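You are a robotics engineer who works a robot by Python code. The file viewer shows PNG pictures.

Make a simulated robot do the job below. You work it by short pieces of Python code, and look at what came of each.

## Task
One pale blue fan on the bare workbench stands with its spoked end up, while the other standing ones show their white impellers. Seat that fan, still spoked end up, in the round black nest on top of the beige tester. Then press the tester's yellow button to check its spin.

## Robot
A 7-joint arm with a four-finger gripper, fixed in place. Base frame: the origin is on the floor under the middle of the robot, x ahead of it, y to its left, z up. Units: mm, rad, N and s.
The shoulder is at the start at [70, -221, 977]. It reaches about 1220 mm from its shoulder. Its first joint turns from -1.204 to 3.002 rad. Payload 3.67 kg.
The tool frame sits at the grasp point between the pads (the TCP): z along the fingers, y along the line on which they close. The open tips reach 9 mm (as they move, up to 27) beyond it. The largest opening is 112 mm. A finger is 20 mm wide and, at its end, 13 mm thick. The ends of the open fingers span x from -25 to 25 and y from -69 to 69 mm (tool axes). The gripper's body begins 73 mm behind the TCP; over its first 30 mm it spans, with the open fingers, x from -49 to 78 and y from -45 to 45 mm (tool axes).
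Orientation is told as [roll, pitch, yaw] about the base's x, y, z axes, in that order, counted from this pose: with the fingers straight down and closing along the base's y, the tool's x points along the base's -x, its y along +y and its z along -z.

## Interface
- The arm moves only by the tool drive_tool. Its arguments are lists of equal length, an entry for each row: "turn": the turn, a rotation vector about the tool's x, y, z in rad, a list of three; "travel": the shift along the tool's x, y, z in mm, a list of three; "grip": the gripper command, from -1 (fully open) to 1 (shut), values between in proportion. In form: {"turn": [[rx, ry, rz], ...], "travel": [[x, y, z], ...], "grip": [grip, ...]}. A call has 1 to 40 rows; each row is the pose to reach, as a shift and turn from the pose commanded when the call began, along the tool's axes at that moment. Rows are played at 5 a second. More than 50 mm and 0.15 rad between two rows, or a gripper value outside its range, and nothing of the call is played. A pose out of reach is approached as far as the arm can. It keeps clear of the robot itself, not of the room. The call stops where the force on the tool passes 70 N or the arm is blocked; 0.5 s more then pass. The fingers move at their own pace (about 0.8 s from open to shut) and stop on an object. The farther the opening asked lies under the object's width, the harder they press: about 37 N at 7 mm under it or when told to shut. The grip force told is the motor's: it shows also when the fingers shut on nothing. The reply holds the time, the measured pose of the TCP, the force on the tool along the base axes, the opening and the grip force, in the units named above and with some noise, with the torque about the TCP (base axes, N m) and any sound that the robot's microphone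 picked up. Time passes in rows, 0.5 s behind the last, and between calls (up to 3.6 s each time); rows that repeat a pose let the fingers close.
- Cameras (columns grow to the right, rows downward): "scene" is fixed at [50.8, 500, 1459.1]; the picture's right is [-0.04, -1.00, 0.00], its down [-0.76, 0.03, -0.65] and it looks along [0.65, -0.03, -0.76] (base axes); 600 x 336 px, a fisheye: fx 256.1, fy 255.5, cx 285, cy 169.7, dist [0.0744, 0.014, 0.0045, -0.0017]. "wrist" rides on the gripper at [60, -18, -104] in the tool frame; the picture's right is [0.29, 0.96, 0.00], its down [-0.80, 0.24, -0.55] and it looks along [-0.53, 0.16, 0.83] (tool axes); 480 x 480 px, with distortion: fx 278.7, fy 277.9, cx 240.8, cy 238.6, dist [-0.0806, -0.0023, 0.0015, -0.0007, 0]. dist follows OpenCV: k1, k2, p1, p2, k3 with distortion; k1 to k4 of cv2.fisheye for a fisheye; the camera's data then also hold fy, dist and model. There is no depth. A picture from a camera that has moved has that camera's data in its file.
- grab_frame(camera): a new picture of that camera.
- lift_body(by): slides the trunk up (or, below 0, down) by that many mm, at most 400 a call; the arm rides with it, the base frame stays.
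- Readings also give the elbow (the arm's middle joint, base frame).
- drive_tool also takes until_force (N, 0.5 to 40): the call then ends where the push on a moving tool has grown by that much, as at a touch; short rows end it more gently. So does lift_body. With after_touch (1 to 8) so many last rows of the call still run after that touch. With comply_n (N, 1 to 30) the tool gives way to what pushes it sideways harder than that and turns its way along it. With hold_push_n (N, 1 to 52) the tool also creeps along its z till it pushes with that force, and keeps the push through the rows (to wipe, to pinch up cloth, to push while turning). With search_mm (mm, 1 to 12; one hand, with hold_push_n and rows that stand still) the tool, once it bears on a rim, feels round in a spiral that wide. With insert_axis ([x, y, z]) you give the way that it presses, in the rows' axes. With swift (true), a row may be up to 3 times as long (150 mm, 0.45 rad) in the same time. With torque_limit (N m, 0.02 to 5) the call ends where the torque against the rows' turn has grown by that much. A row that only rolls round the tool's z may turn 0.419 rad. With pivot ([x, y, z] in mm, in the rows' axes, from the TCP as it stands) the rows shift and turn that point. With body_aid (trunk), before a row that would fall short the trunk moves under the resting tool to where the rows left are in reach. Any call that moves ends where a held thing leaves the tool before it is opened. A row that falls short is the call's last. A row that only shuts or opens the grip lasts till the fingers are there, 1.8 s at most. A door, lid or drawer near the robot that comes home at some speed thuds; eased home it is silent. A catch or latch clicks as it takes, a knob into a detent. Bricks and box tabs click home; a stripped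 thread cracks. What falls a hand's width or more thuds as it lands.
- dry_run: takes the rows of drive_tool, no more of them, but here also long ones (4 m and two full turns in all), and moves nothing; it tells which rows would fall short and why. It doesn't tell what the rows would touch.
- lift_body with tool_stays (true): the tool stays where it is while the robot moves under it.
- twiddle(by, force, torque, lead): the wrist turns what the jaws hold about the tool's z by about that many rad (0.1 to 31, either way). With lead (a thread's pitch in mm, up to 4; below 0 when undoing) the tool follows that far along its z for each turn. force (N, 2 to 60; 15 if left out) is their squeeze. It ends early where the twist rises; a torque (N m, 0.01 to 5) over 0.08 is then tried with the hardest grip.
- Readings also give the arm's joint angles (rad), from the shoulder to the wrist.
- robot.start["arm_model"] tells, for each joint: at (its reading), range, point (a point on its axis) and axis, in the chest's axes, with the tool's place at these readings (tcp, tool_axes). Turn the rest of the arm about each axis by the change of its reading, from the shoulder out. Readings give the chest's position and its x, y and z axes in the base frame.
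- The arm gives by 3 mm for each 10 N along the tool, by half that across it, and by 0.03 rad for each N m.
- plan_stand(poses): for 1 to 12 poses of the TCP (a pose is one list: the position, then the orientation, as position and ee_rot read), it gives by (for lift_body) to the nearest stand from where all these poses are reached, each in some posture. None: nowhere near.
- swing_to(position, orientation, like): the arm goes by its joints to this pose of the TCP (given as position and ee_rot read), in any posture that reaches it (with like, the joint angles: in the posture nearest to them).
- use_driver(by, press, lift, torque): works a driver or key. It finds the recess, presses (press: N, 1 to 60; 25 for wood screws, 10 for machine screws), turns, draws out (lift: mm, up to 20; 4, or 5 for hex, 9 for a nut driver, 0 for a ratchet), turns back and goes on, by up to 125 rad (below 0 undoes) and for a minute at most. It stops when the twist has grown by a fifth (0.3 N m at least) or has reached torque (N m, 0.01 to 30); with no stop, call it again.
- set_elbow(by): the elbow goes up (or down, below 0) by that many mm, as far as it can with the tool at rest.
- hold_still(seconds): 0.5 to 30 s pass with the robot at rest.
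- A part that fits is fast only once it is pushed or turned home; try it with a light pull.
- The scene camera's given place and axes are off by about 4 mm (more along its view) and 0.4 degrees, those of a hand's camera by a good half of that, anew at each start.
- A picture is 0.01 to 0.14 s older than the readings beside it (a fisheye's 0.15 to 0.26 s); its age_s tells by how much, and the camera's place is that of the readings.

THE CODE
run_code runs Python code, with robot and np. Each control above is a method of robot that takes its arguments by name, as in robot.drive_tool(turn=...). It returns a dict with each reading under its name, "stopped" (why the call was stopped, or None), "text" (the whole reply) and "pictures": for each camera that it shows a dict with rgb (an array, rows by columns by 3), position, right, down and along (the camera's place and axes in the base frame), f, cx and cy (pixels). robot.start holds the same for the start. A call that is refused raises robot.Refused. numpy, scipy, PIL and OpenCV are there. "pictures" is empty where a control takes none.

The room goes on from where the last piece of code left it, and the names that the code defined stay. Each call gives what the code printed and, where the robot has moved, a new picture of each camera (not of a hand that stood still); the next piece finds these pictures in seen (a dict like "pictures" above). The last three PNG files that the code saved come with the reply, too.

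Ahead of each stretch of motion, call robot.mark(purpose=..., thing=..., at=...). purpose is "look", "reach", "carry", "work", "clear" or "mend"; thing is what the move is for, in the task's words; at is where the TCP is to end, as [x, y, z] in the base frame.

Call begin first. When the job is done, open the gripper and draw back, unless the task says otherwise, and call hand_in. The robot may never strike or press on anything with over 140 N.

Request:
begin()

```text
The code runs in /workdir/runs/start0.
time_s: 0.0
position: [668.0, -112.7, 1017.5]
ee_rot: [0.0, -0.001, 0.0]
wrist_force: [-1.1, 0.0, -0.2]
moment: [0.03, 0.0, 0.01]
opening: 112.2
gripper_force: 0.0
joint angles: [2.85, -0.003, 0.211, 1.848, -0.068, -1.007, 0.239]
elbow: [252.7, -211.9, 1463.4]
trunk travel left (down, up): [-425.0, 415.0]
chest position: [-1.2, -0.6, 976.7]
chest axes: [[1.0, 0.0002, -0.0001], [-0.0002, 1.0, 0.0002], [0.0001, -0.0002, 1.0]]
at 0 s; pictures: scene, wrist
```

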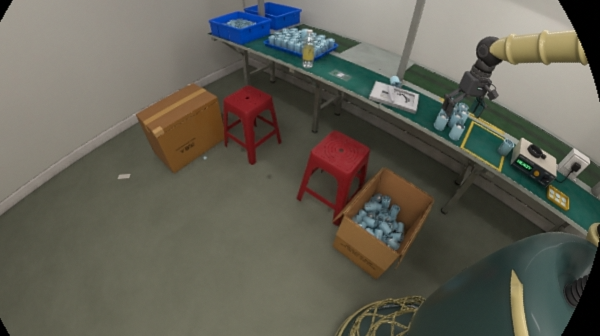

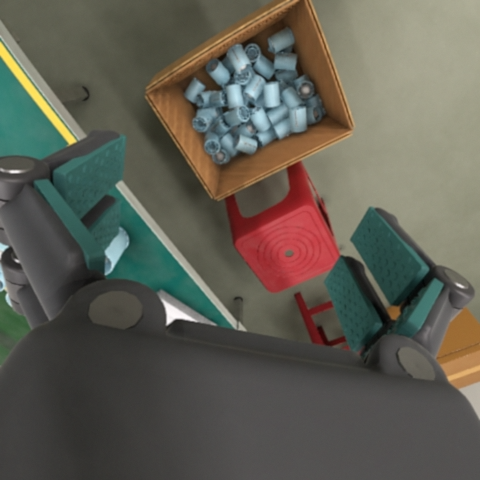

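```python
import numpy as np, cv2, json
from PIL import Image
s=robot.start
print(s.keys())
for k,v in s.items():
    if k not in('pictures','text'): print(k, v)
for c,p in s['pictures'].items():
    print(c,{k:(v if k!='rgb' else v.shape) for k,v in p.items()})
im=s['pictures']['scene']['rgb']
Image.fromarray(im[60:240,400:600]).resize((1200,1080),Image.BICUBIC).save('a.png')
Image.fromarray(im).resize((1800,1008),Image.BICUBIC).save('b.png')
```

```text
dict_keys(['stopped', 'text', 'time_s', 'position', 'ee_rot', 'wrist_force', 'moment', 'opening', 'gripper_force', 'joint angles', 'elbow', 'trunk travel left (down, up)', 'chest position', 'chest axes', 'pictures', 'arm_model'])
stopped None
time_s 0.0
position [668.0, -112.7, 1017.5]
ee_rot [0.0, -0.001, 0.0]
wrist_force [-1.1, 0.0, -0.2]
moment [0.03, 0.0, 0.01]
opening 112.2
gripper_force 0.0
joint angles [2.85, -0.003, 0.211, 1.848, -0.068, -1.007, 0.239]
elbow [252.7, -211.9, 1463.4]
trunk travel left (down, up) [-425.0, 415.0]
chest position [-1.2, -0.6, 976.7]
chest axes [[1.0, 0.0002, -0.0001], [-0.0002, 1.0, 0.0002], [0.0001, -0.0002, 1.0]]
arm_model {'at': [2.84977, -0.00367, 0.21118, 1.8483, -0.06772, -1.00775, 0.23911], 'range': [[-1.15192, 2.96706], [-0.40143, 2.56563], [-2.56563, 2.56563], [0.03491, 2.51327], [-2.86234, 2.86234], [-2.00713, 2.00713], [-3.00197, 3.00197]], 'point': [[69.9, -135.9, 0.1], [69.9, -221.2, 0.1], [114.7, -220.6, 149.6], [253.6, -211.6, 487.9], [399.3, -178.6, 436.8], [667.5, -113.1, 262.6], [667.5, -113.1, 207.6]], 'axis': [[0.0, -1.0, 0.0002], [0.9577, -0.0001, -0.2876], [0.2876, 0.0038, 0.9577], [-0.2018, 0.9778, 0.0567], [0.8216, 0.2005, -0.5336], [0.2374, -0.9714, 0.0005], [0.0002, -0.0004, -1.0]], 'slides': [False, False, False, False, False, False, False], 'tcp': [667.6,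 -113.2, 41.1], 'tool_axes': [[-1.0, -0.0005, -0.0002], [-0.0005, 1.0, -0.0004], [0.0002, -0.0004, -1.0]]}
scene {'position': array([  50.8,  500. , 1459.1]), 'right': array([-0.0401, -0.9992,  0.    ]), 'down': array([-0.7577,  0.0304, -0.6519]), 'along': array([ 0.6514, -0.0262, -0.7583]), 'f': 256.1, 'cx': 285.0, 'cy': 169.7, 'fy': 255.5, 'dist': array([ 0.0744,  0.014 ,  0.0045, -0.0017]), 'model': 'fisheye', 'age_s': 0.236, 'rgb': (336, 600, 3)}
wrist {'position': array([ 607.8, -131. , 1119.8]), 'right': array([-2.888e-01,  9.574e-01,  7.000e-04]), 'down': array([0.7969, 0.24  , 0.5544]), 'along': array([ 0.5307,  0.1606, -0.8322]), 'f': 278.7, 'cx': 240.8, 'cy': 238.6, 'fy': 277.9, 'dist': array([-0.0806, -0.0023,  0.0015, -0.0007,  0.    ]), 'model': 'radial', 'age_s': 0.046, 'rgb': (480, 480, 3)}
at 0 s; pictures: a.png, b.png
```

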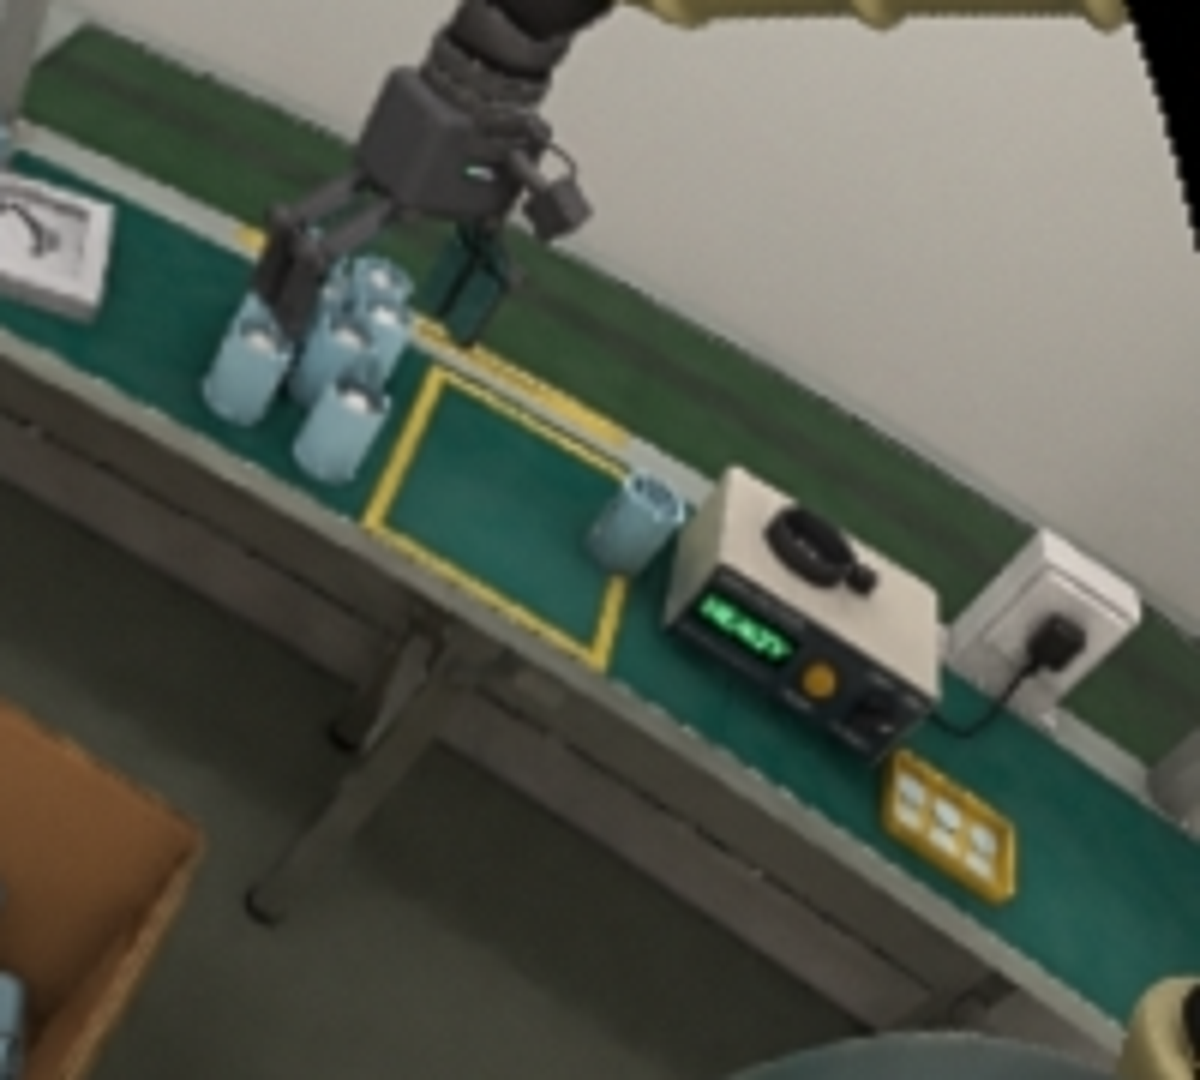

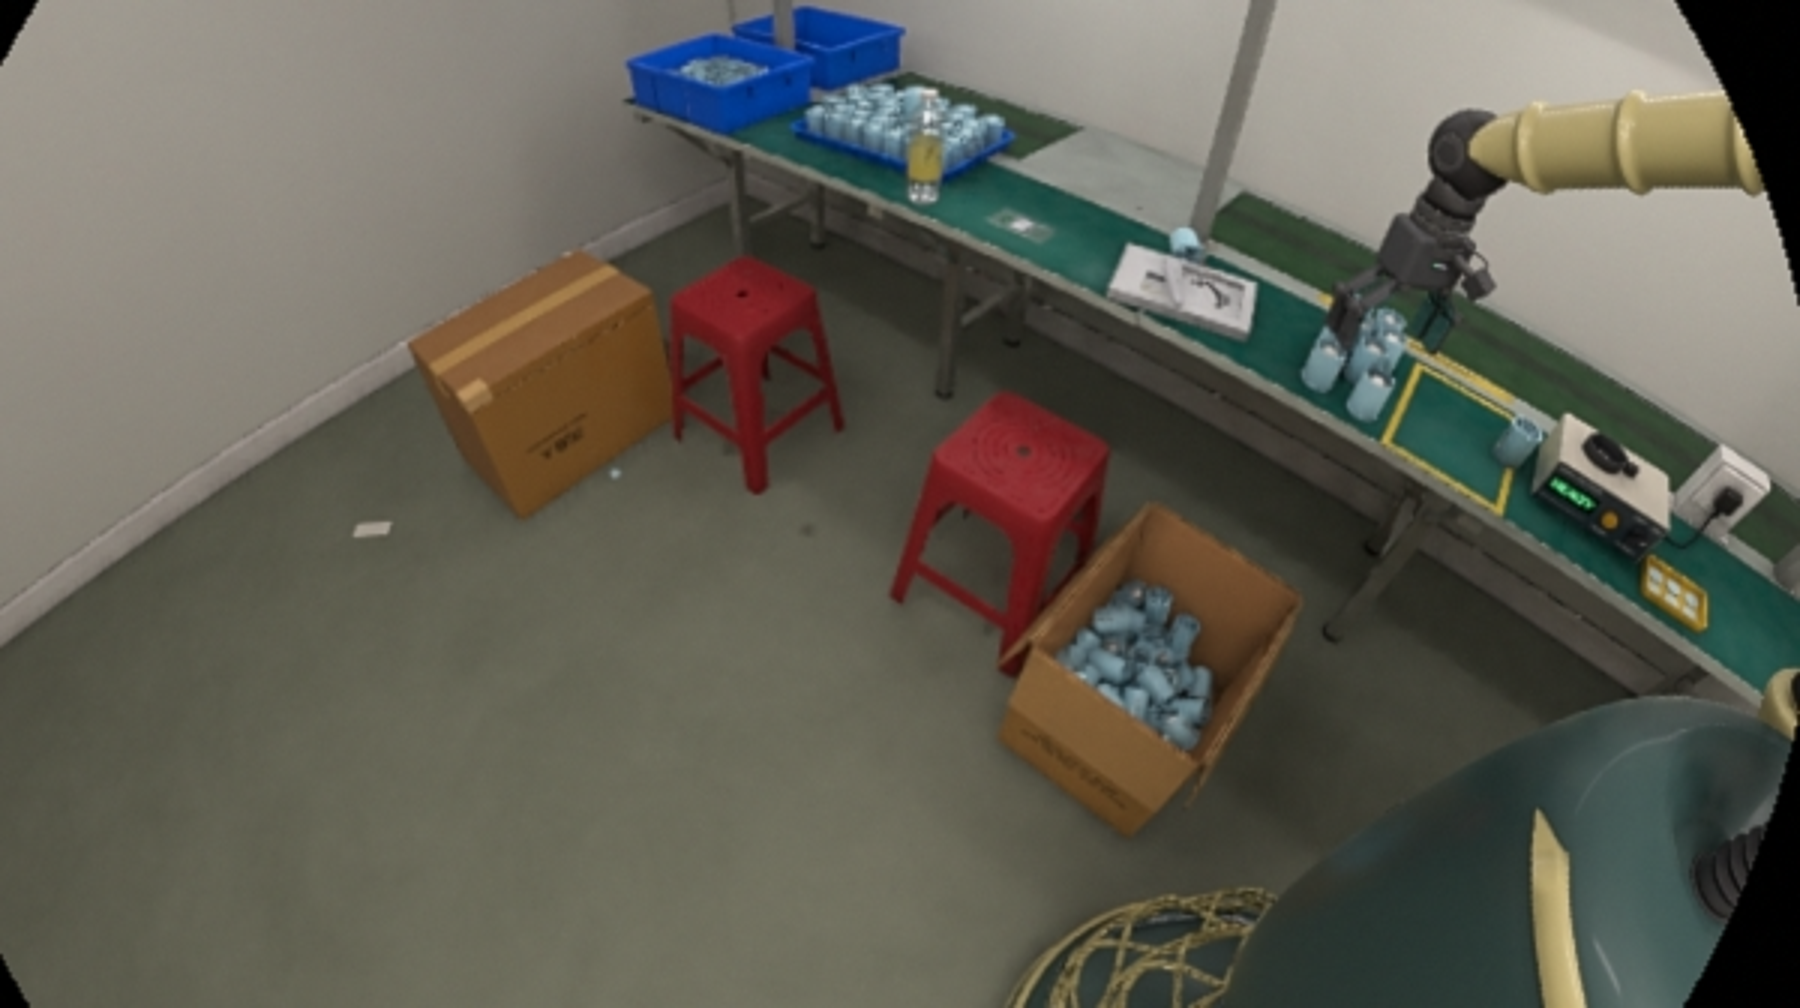

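```python
from scipy.spatial.transform import Rotation as Rot
def ray(p,u,v):
    K=np.array([[p['f'],0,p['cx']],[0,p.get('fy',p['f']),p['cy']],[0,0,1.]])
    pt=np.array([[[u,v]]],float)
    if p['model']=='fisheye':
        n=cv2.fisheye.undistortPoints(pt,K,np.array(p['dist'],float).reshape(4,1))[0,0]
    else:
        n=cv2.undistortPointsIter(pt,K,np.array(p['dist'],float),None,None,(3,100,1e-9))[0,0]
    d=n[0]*np.array(p['right'])+n[1]*np.array(p['down'])+np.array(p['along'])
    return np.array(p['position'],float),d/np.linalg.norm(d)
def onz(p,u,v,z):
    o,d=ray(p,u,v); return o+d*(z-o[2])/d[2]
def proj(p,P):
    P=np.atleast_2d(np.array(P,float))-np.array(p['position'])
    c=np.stack([P@p['right'],P@p['down'],P@p['along']],1)
    K=np.array([[p['f'],0,p['cx']],[0,p.get('fy',p['f']),p['cy']],[0,0,1.]])
    if p['model']=='fisheye':
        r=cv2.fisheye.projectPoints(c.reshape(-1,1,3),np.zeros(3),np.zeros(3),K,np.array(p['dist'],float).reshape(4,1))[0]
    else:
        r=cv2.projectPoints(c,np.zeros(3),np.zeros(3),K,np.array(p['dist'],float))[0]
    return r.reshape(-1,2)
def tri(rays):
    A=np.zeros((3,3));b=np.zeros(3)
    for o,d in rays:
        M=np.eye(3)-np.outer(d,d);A+=M;b+=M@o
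    X=np.linalg.solve(A,b)
    return X,[float(np.linalg.norm(np.cross(X-o,d))) for o,d in rays]
def avg(cam,n=8):
    fs=[]
    for i in range(n):
        r=robot.grab_frame(camera=cam)
        p=r['pictures'][cam]; fs.append(p['rgb'].astype(float))
    p=dict(p); p['rgb']=np.clip(np.mean(fs,0)+.5,0,255).astype(np.uint8); return p
def crop(p,x0,y0,x1,y1,k,name,grid=10,pts=None):
    im=Image.fromarray(p['rgb'][y0:y1,x0:x1]).resize(((x1-x0)*k,(y1-y0)*k),Image.BICUBIC)
    a=np.array(im).copy()
    if grid:
        for x in range((x0//grid+1)*grid,x1,grid):
            X=int((x-x0+.5)*k); cv2.line(a,(X,0),(X,10),(255,255,0),1); cv2.putText(a,str(x),(X-12,24),0,.4,(255,255,0),1)
        for y in range((y0//grid+1)*grid,y1,grid):
            Y=int((y-y0+.5)*k); cv2.line(a,(0,Y),(10,Y),(255,255,0),1); cv2.putText(a,str(y),(12,Y+4),0,.4,(255,255,0),1)
    if pts is not None:
        for u,v in pts:
            cv2.circle(a,(int((u-x0+.5)*k),int((v-y0+.5)*k)),2,(255,0,0),-1)
    Image.fromarray(a).save(name)
S0=avg('scene',10); W0=avg('wrist',4)
crop(S0,485,125,585,205,12,'a.png')
crop(S0,425,90,485,150,16,'b.png')
crop(W0,0,0,260,340,4,'c.png',grid=20)
print(robot.grab_frame(camera='scene')['text'])
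```

```text
taken
at 0 s; pictures: a.png, b.png, c.png
```

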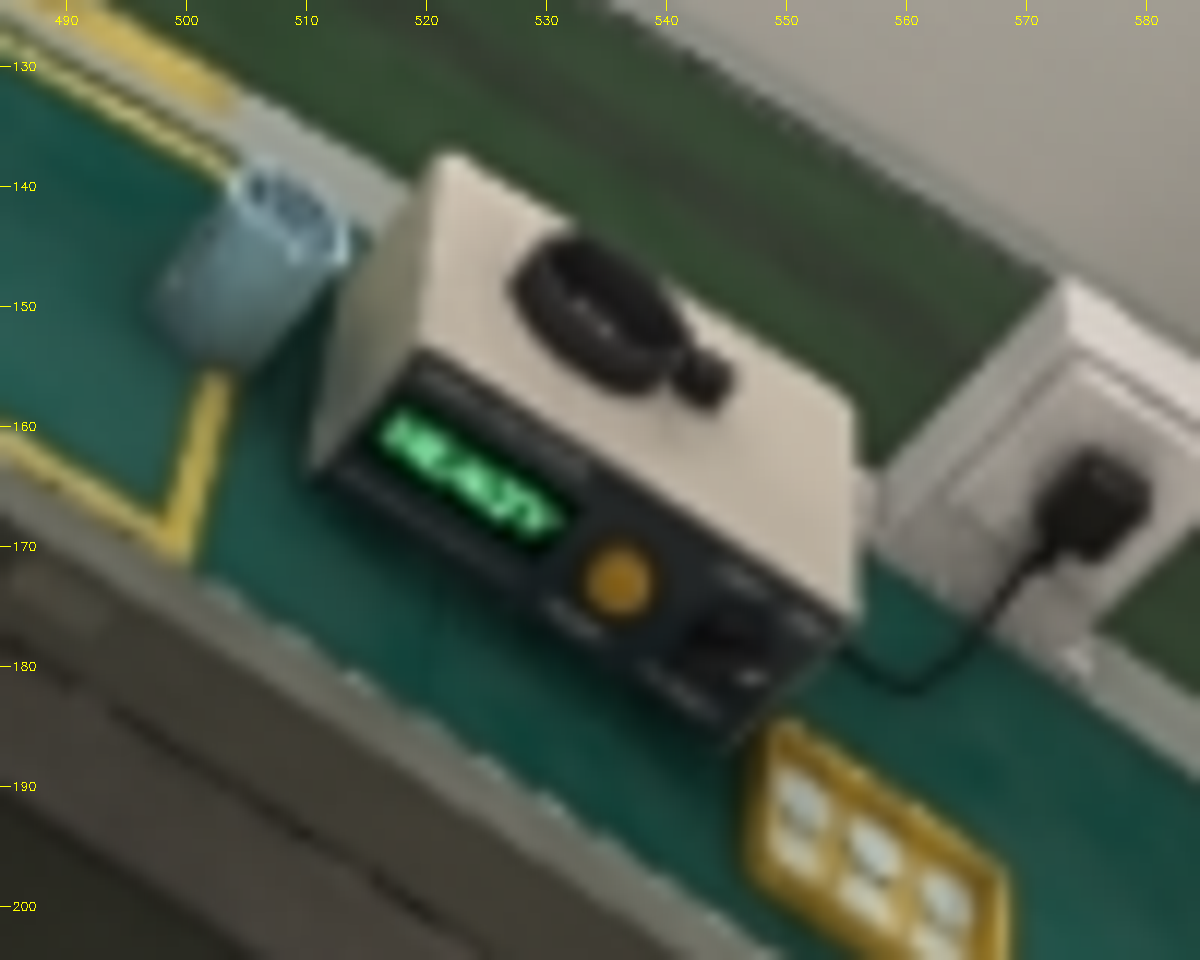

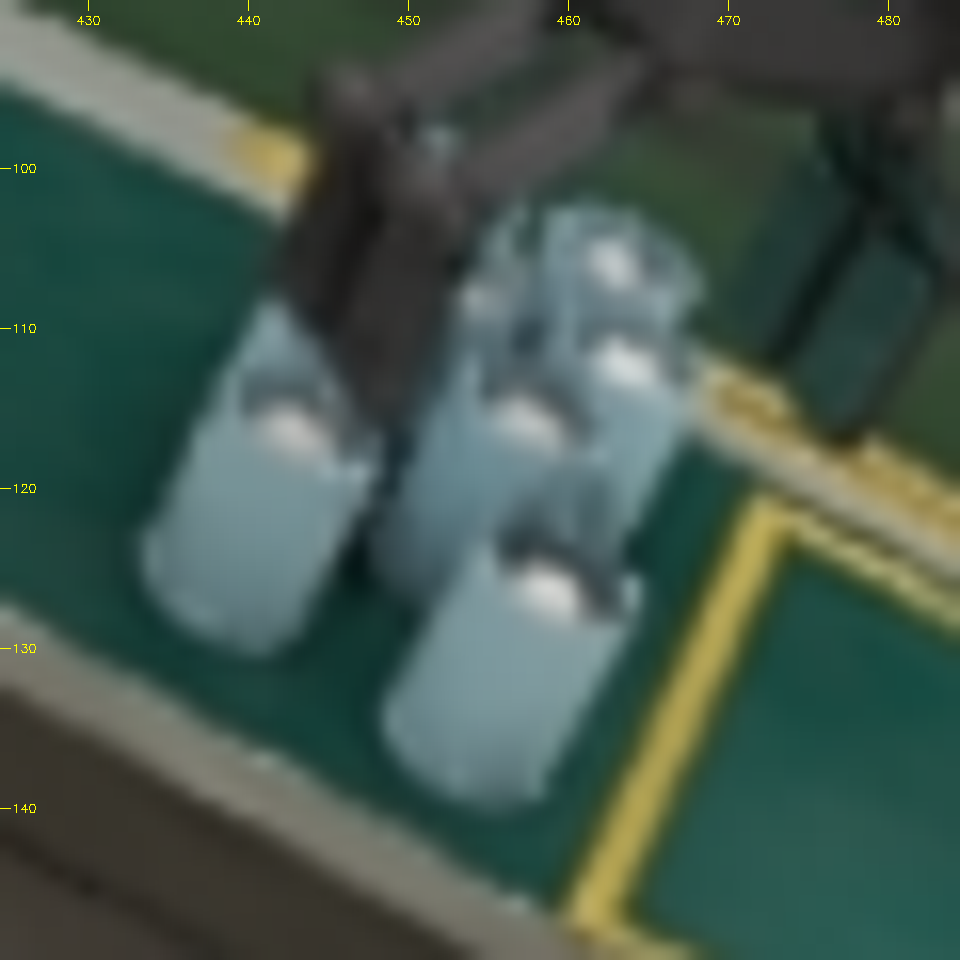

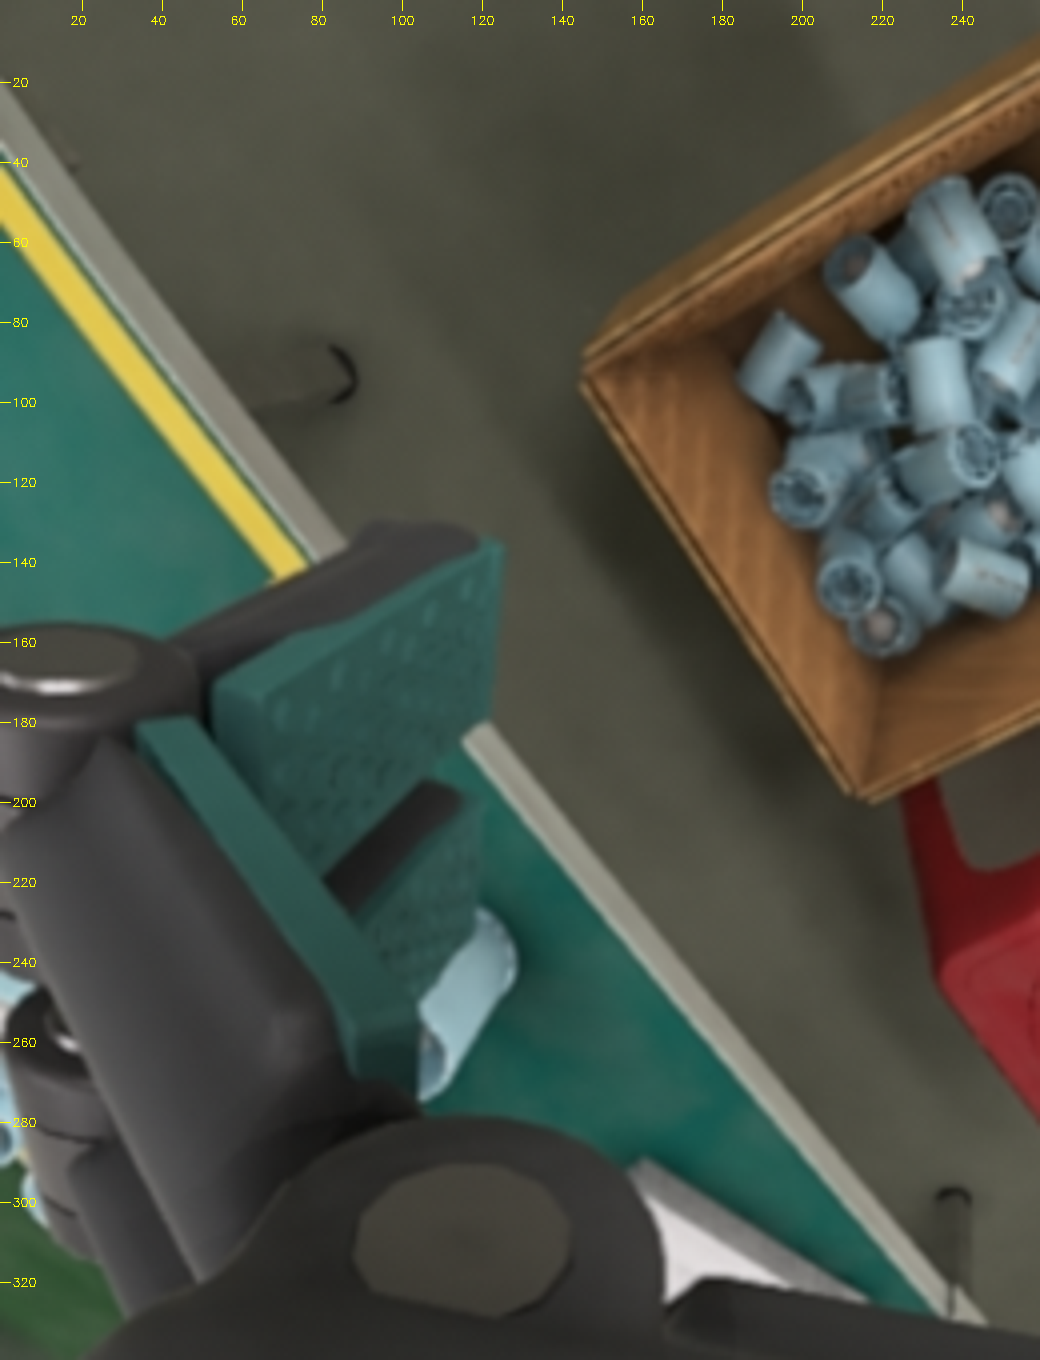

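```python
for z in (700,730,750,770,800):
    a=[onz(W0,*q,z) for q in [(0,48),(72,142.5)]]
    b=[onz(S0,*q,z) for q in [(461.6,146.6),(485,161.2),(499,169.8)]]
    d=a[1]-a[0];d/=np.linalg.norm(d);n=np.array([-d[1],d[0],0])
    print(z,np.round(a,0).tolist(),np.round(b,0).tolist(),[round((q-a[0])@n,1) for q in b], np.degrees(np.arctan2(d[1],d[0])))
```

```text
700 [[668.0, -457.0, 700.0], [780.0, -347.0, 700.0]] [[818.0, -396.0, 700.0], [718.0, -486.0, 700.0], [661.0, -542.0, 700.0]] [np.float64(-60.9), np.float64(-55.9), np.float64(-56.2)] 44.37288477880712
730 [[664.0, -434.0, 730.0], [768.0, -332.0, 730.0]] [[787.0, -361.0, 730.0], [692.0, -447.0, 730.0], [637.0, -501.0, 730.0]] [np.float64(-34.1), np.float64(-29.3), np.float64(-29.6)] 44.37288477880715
750 [[661.0, -418.0, 750.0], [760.0, -321.0, 750.0]] [[767.0, -337.0, 750.0], [674.0, -421.0, 750.0], [621.0, -473.0, 750.0]] [np.float64(-16.2), np.float64(-11.5), np.float64(-11.8)] 44.37288477880709
770 [[658.0, -403.0, 770.0], [752.0, -311.0, 770.0]] [[747.0, -313.0, 770.0], [657.0, -395.0, 770.0], [605.0, -446.0, 770.0]] [np.float64(1.7), np.float64(6.3), np.float64(6.0)] 44.37288477880715
800 [[654.0, -380.0, 800.0], [739.0, -296.0, 800.0]] [[717.0, -278.0, 800.0], [630.0, -356.0, 800.0], [581.0, -405.0, 800.0]] [np.float64(28.5), np.float64(32.9), np.float64(32.6)] 44.37288477880713
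at 0 s; pictures: none, as the robot has not moved
```

```python
ZB=763
def px(X,Y,x0=485,y0=125,k=12): return (x0+X/k-.5,y0+Y/k-.5)
U=np.array([np.cos(np.radians(44.4)),np.sin(np.radians(44.4)),0]); N=np.array([U[1],-U[0],0]) # N: into the bench
def un(P): return np.round([P@U,P@N,P[2]],1)
print('fan base',onz(S0,*px(212,322),ZB))
for h in (50,60,70,80): print(' fan top',h,onz(S0,*px(287,215),ZB+h))
for nm,q in dict(FLbot=(312,472),FRbot=(730,750)).items(): P=onz(S0,*px(*q),ZB);print(nm,P.round(),un(P))
for h in (70,80,90,100):
    print(h)
    for nm,q in dict(FL=(420,347),FR=(855,622),BL=(445,150),BR=(853,405),nest=(597,310),knob=(703,378)).items():
        P=onz(S0,*px(*q),ZB+h);print('  ',nm,P.round(),un(P))
for h in (30,40,50): P=onz(S0,*px(619,581),ZB+h);print('button',P.round(),un(P))
for nm,q in dict(sock=(875,530),sock2=(1030,640),tray=(780,720),tray2=(750,880)).items(): P=onz(S0,*px(*q),ZB);print(nm,P.round(),un(P))
print(un(onz(S0,*px(212,322),ZB)), un(np.array(robot.start['position'])))
```

```text
fan base [ 722.68301022 -560.11065665  763.        ]
 fan top 50 [ 732.32419552 -572.0933718   813.        ]
 fan top 60 [ 721.77591823 -555.5000678   823.        ]
 fan top 70 [ 711.22764094 -538.90676379  833.        ]
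 fan top 80 [ 700.67936366 -522.31345979  843.        ]
FLbot [ 643. -557.  763.] [ 69.9 847.4 763. ]
FRbot [ 499. -691.  763.] [-126.8  842.6  763. ]
70
   FL [ 642. -558.  833.] [ 68.3 847.7 833. ]
   FR [ 503. -698.  833.] [-128.5  850.5  833. ]
   BL [ 751. -668.  833.] [  69.1 1002.7  833. ]
   BR [ 609. -807.  833.] [-129.3 1002.3  833. ]
   nest [ 661. -683.  833.] [ -5.9 950.8 833. ]
   knob [ 624. -718.  833.] [-56.2 949.9 833. ]
80
   FL [ 633. -541.  843.] [ 73.4 829.1 843. ]
   FR [ 496. -678.  843.] [-120.3  831.8  843. ]
   BL [ 740. -649.  843.] [ 74.2 981.5 843. ]
   BR [ 600. -786.  843.] [-121.1  981.2  843. ]
   nest [ 651. -665.  843.] [4.000e-01 9.305e+02 8.430e+02]
   knob [ 615. -699.  843.] [-49.1 929.6 843. ]
90
   FL [ 623. -524.  853.] [ 78.5 810.4 853. ]
   FR [ 489. -659.  853.] [-112.1  813.1  853. ]
   BL [ 729. -631.  853.] [ 79.2 960.3 853. ]
   BR [ 591. -765.  853.] [-112.8  960.   853. ]
   nest [ 642. -646.  853.] [  6.6 910.1 853. ]
   knob [ 606. -679.  853.] [-42.1 909.3 853. ]
100
   FL [ 614. -507.  863.] [ 83.6 791.7 863. ]
   FR [ 482. -640.  863.] [-103.9  794.3  863. ]
   BL [ 717. -612.  863.] [ 84.3 939.2 863. ]
   BR [ 582. -744.  863.] [-104.6  938.9  863. ]
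   nest [ 632. -627.  863.] [ 12.9 889.8 863. ]
   knob [ 597. -660.  863.] [-35. 889. 863.]
button [ 559. -643.  793.] [-50.4 850.5 793. ]
button [ 551. -626.  803.] [-43.8 832.9 803. ]
button [ 544. -609.  813.] [-37.3 815.3 813. ]
sock [ 601. -895.  763.] [-197.2 1059.9  763. ]
sock2 [ 538. -950.  763.] [-280.9 1055.2  763. ]
tray [ 510. -735.  763.] [-149.6  882.   763. ]
tray2 [ 442. -651.  763.] [-139.6  774.8  763. ]
[124.4 905.8 763. ] [ 398.4  547.9 1017.5]
at 0 s; pictures: none, as the robot has not moved
```

```python
R0=np.diag([-1.,1,-1]); Z=np.array([0,0,1.])
def Rrpy(r): return Rot.from_euler('xyz',r).as_matrix()@R0
def rpy(R): return Rot.from_matrix(R@R0).as_euler('xyz')
def W(u,n,z): return u*U+n*N+z*Z
def Ryaw(deg): return Rrpy([0,0,np.radians(deg)])
cmd=dict(p=np.array(robot.start['position'],float),R=Rrpy([0,0,0]),g=-1.)
Rs=Rrpy(robot.start['ee_rot']); ps=np.array(robot.start['position'])
camT=Rs.T@(W0['position']-ps); camR=Rs.T@np.stack([W0['right'],W0['down'],W0['along']],1)
def fakecam(p,R):
    c=dict(W0); c['position']=p+R@camT; M=R@camR; c['right'],c['down'],c['along']=M[:,0],M[:,1],M[:,2]; return c
def rows(poses):
    t=[];tr=[];g=[]
    for p,R,gg in poses:
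        t.append(Rot.from_matrix(cmd['R'].T@R).as_rotvec().tolist()); tr.append((cmd['R'].T@(p-cmd['p'])).tolist()); g.append(float(gg))
    return dict(turn=t,travel=tr,grip=g)
def ease(n):
    t=np.arange(1,n+1)/n; return 0.5*(t*t*(3-2*t))+0.5*(.5-.5*np.cos(np.pi*t))
def bez(ctrl,s):
    c=[np.array(q,float) for q in ctrl]
    while len(c)>1: c=[(1-s)*a+s*b for a,b in zip(c[:-1],c[1:])]
    return c[0]
def path(p1,R1=None,g1=None,n=10,via=(),rs=(0,1),gs=(0,1)):
    R1=cmd['R'] if R1 is None else R1; g1=cmd['g'] if g1 is None else g1
    rv=Rot.from_matrix(cmd['R'].T@R1).as_rotvec(); out=[]
    for s in ease(n):
        a=np.clip((s-rs[0])/(rs[1]-rs[0]),0,1); b=np.clip((s-gs[0])/(gs[1]-gs[0]),0,1)
        out.append((bez([cmd['p'],*via,p1],s),cmd['R']@Rot.from_rotvec(rv*a).as_matrix(),cmd['g']+(g1-cmd['g'])*b))
    return out
def steps(poses):
    P=[(cmd['p'],cmd['R'],0)]+poses
    return max(np.linalg.norm(a[0]-b[0]) for a,b in zip(P[:-1],P[1:])),max(Rot.from_matrix(a[1].T@b[1]).magnitude() for a,b in zip(P[:-1],P[1:]))
def go(poses,**kw):
    r=robot.drive_tool(**rows(poses),**kw)
    cmd['g']=poses[-1][2]
    if r['stopped'] is None: cmd['p'],cmd['R']=poses[-1][0].copy(),poses[-1][1].copy()
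    else: cmd['p'],cmd['R']=np.array(r['position'],float),Rrpy(r['ee_rot'])
    print(r['text']); print('cmd',cmd['p'].round(1),rpy(cmd['R']).round(3),'UN meas',un(np.array(r['position'])))
    return r
keys=dict(fan=W(124,906,823),fanb=W(124,906,763),nest=W(0,926,845),knob=W(-49,928,845),btn=W(-48,843,797),FL=W(69,847,834),FR=W(-128,847,834),BL=W(69,1002,834))
tiles=[]
for (u,n,z,yaw) in [(150,820,965,-115),(140,830,960,-120),(124,906,890,-135.6),(124,860,940,-125)]:
    c=fakecam(W(u,n,z),Ryaw(yaw)); a=W0['rgb'].copy()
    for k,P in keys.items():
        q=proj(c,P)[0]; cv2.circle(a,tuple(int(x) for x in q),4,(255,255,0),-1); cv2.putText(a,k,(int(q[0])+5,int(q[1])),0,.5,(255,255,255),1)
    tiles.append(a)
Image.fromarray(np.vstack([np.hstack(tiles[:2]),np.hstack(tiles[2:])])).save('a.png')
ps_=path(W(140,830,960),Ryaw(-120),n=24); print(steps(ps_)); print(robot.dry_run(**rows(ps_))['text'])
```

```text
(np.float64(24.685793781033446), 0.133641697104368)
every row is in reach
at 0 s; pictures: scene, wrist, a.png
```

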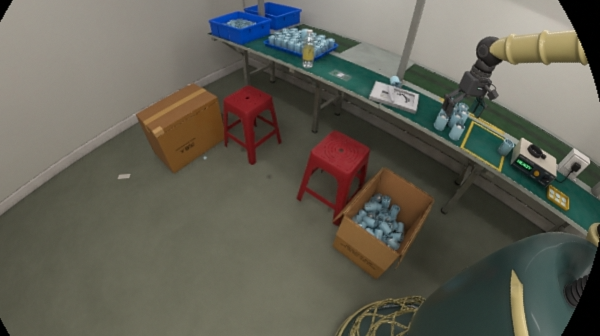

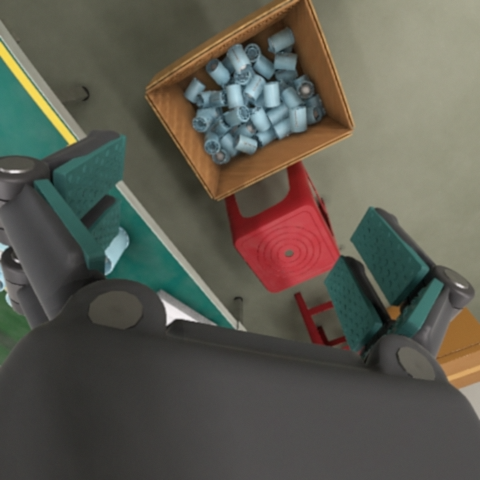

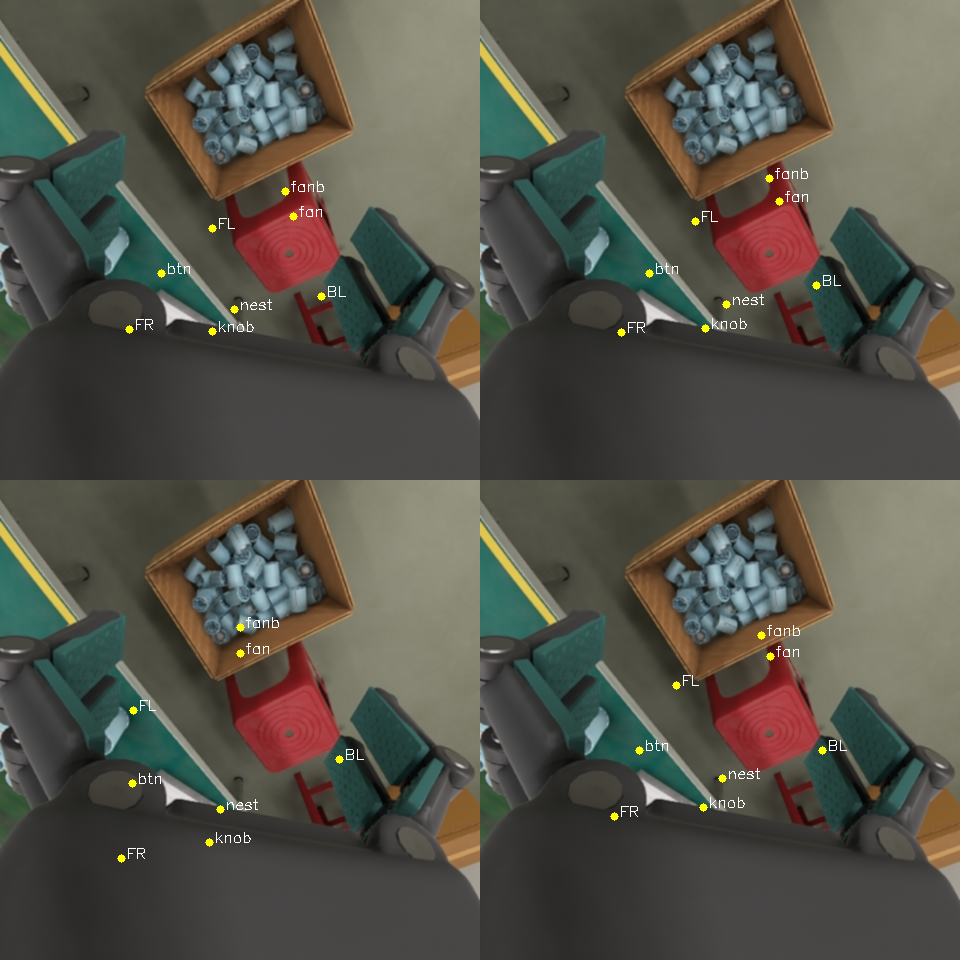

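```python
tgt=W(130,830,975)
robot.mark(purpose='reach',thing='pale blue fan with its spoked end up',at=tgt.round(1).tolist())
ps_=path(tgt,Ryaw(-122),n=23); print(steps(ps_))
r=go(ps_)
W1=avg('wrist',6); S1=avg('scene',8)
crop(W1,100,100,400,360,4,'a.png',grid=20)
crop(S1,420,80,590,205,7,'b.png')
```

```text
(np.float64(26.13064251203162), 0.14204434206738956)
time_s: 5.0
position: [673.2, -502.5, 973.4]
ee_rot: [-0.002, 0.002, -2.127]
wrist_force: [0.1, -0.5, 0.4]
moment: [-0.02, -0.02, 0.01]
opening: 112.2
gripper_force: 0.1
joint angles: [2.632, -0.037, -0.621, 1.74, 0.377, -1.026, 1.381]
elbow: [350.4, -225.7, 1417.9]
joints allow a turn about the tool's z of: [1.745, -5.585]
trunk travel left (down, up): [-425.0, 415.0]
chest position: [-1.1, -0.7, 976.7]
chest axes: [[1.0, 0.0, -0.0002], [0.0, 1.0, 0.0003], [0.0002, -0.0003, 1.0]]
cmd [ 673.6 -502.1  975. ] [ 0.     0.    -2.129] UN meas [129.4 830.  973.4]
at 5 s; pictures: scene, wrist, a.png, b.png
```

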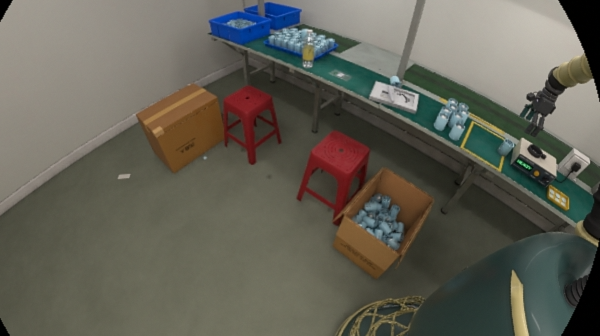

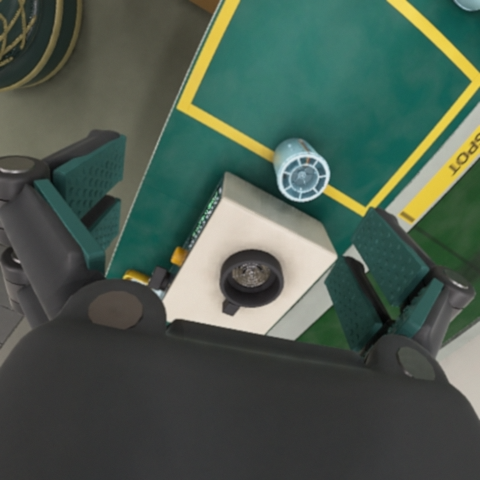

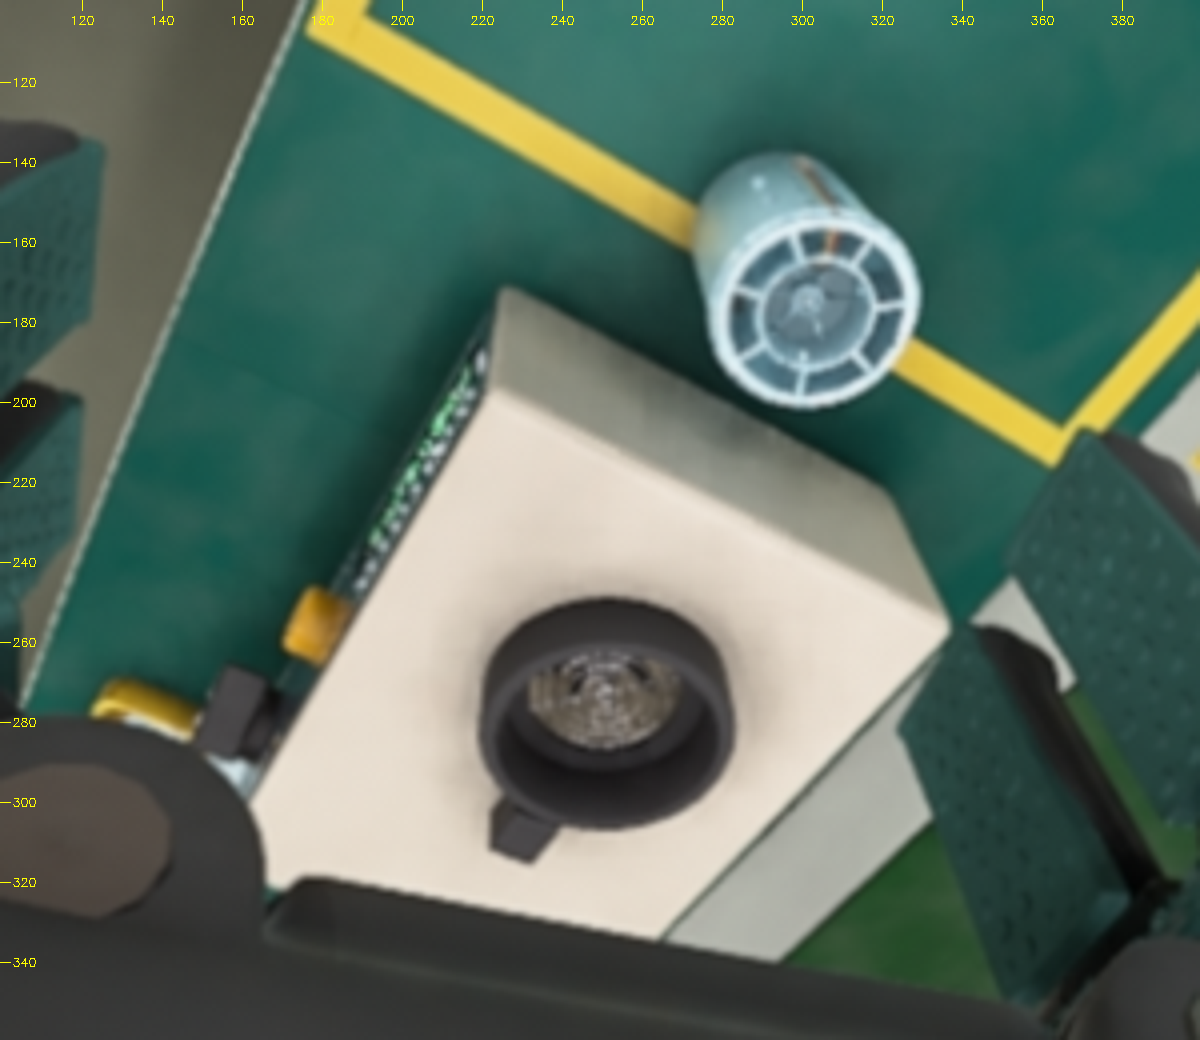

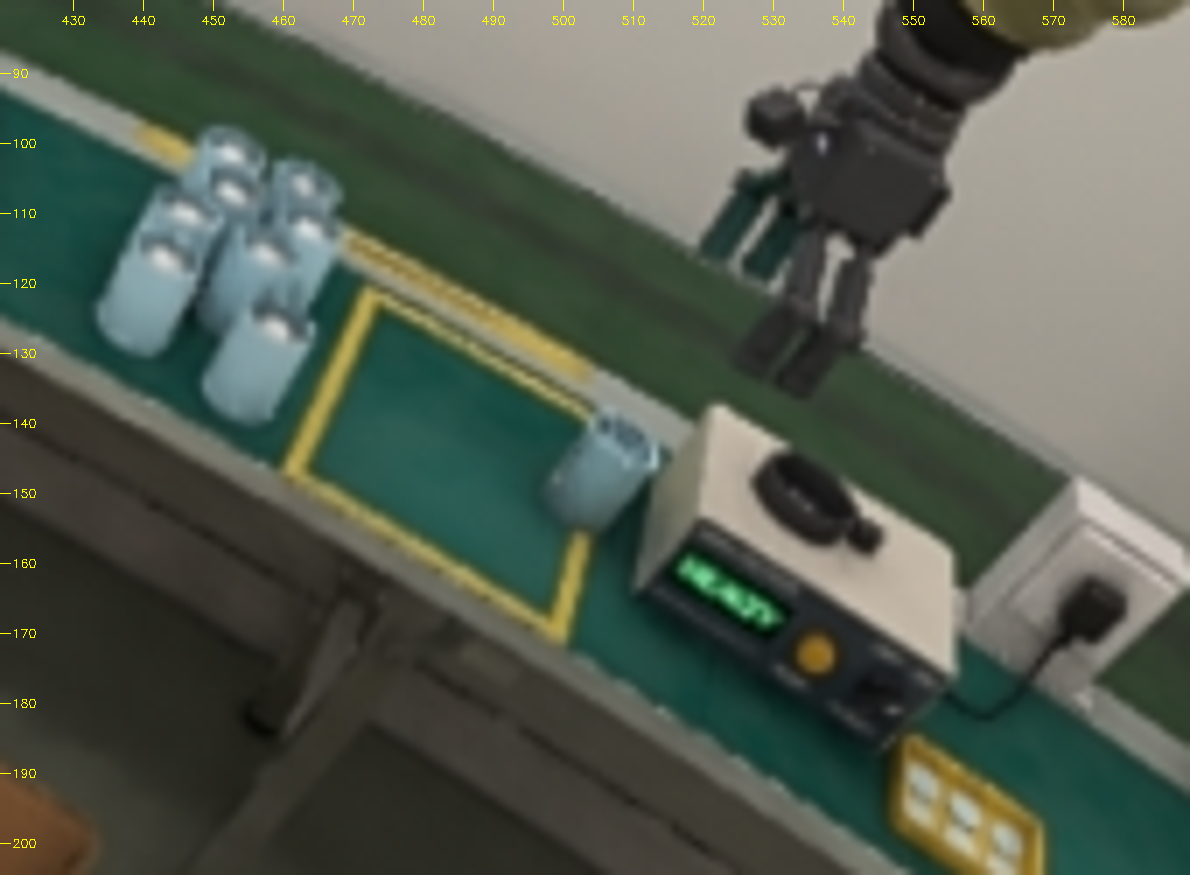

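```python
crop(W1,262,128,342,212,12,'a.png')
crop(W1,208,238,296,322,12,'b.png')
crop(W1,135,225,215,305,12,'c.png')
def pw(X,Y): return px(X,Y,100,100,4)
pairs=dict(FLtop=(pw(492,385),px(420,347)),BLtop=(pw(951,628),px(445,148)),FLbot=(pw(500,286),px(312,472)),tape=(pw(306,34),px(190,568)),fan=(pw(815,314),px(287,215)),nest=(pw(607,735),px(603,303)),btn=(pw(300,622),px(617,583)))
for k,(a,b) in pairs.items():
    X,e=tri([ray(W1,*a),ray(S1,*b)]); print(k,un(X),np.round(e,1))
```

```text
FLtop [ 75.  839.4 835.7] [4.7 4.7]
BLtop [ 79.9 976.1 844.9] [4.2 4.2]
FLbot [ 76.  837.7 767.8] [3.6 3.6]
tape [108.5 759.  753.3] [2.9 2.9]
fan [129.4 898.8 824.4] [1.8 1.8]
nest [  8.1 913.8 852.8] [3.4 3.4]
btn [-41.  832.5 799.7] [3.5 3.5]
at 5 s; pictures: a.png, b.png, c.png
```

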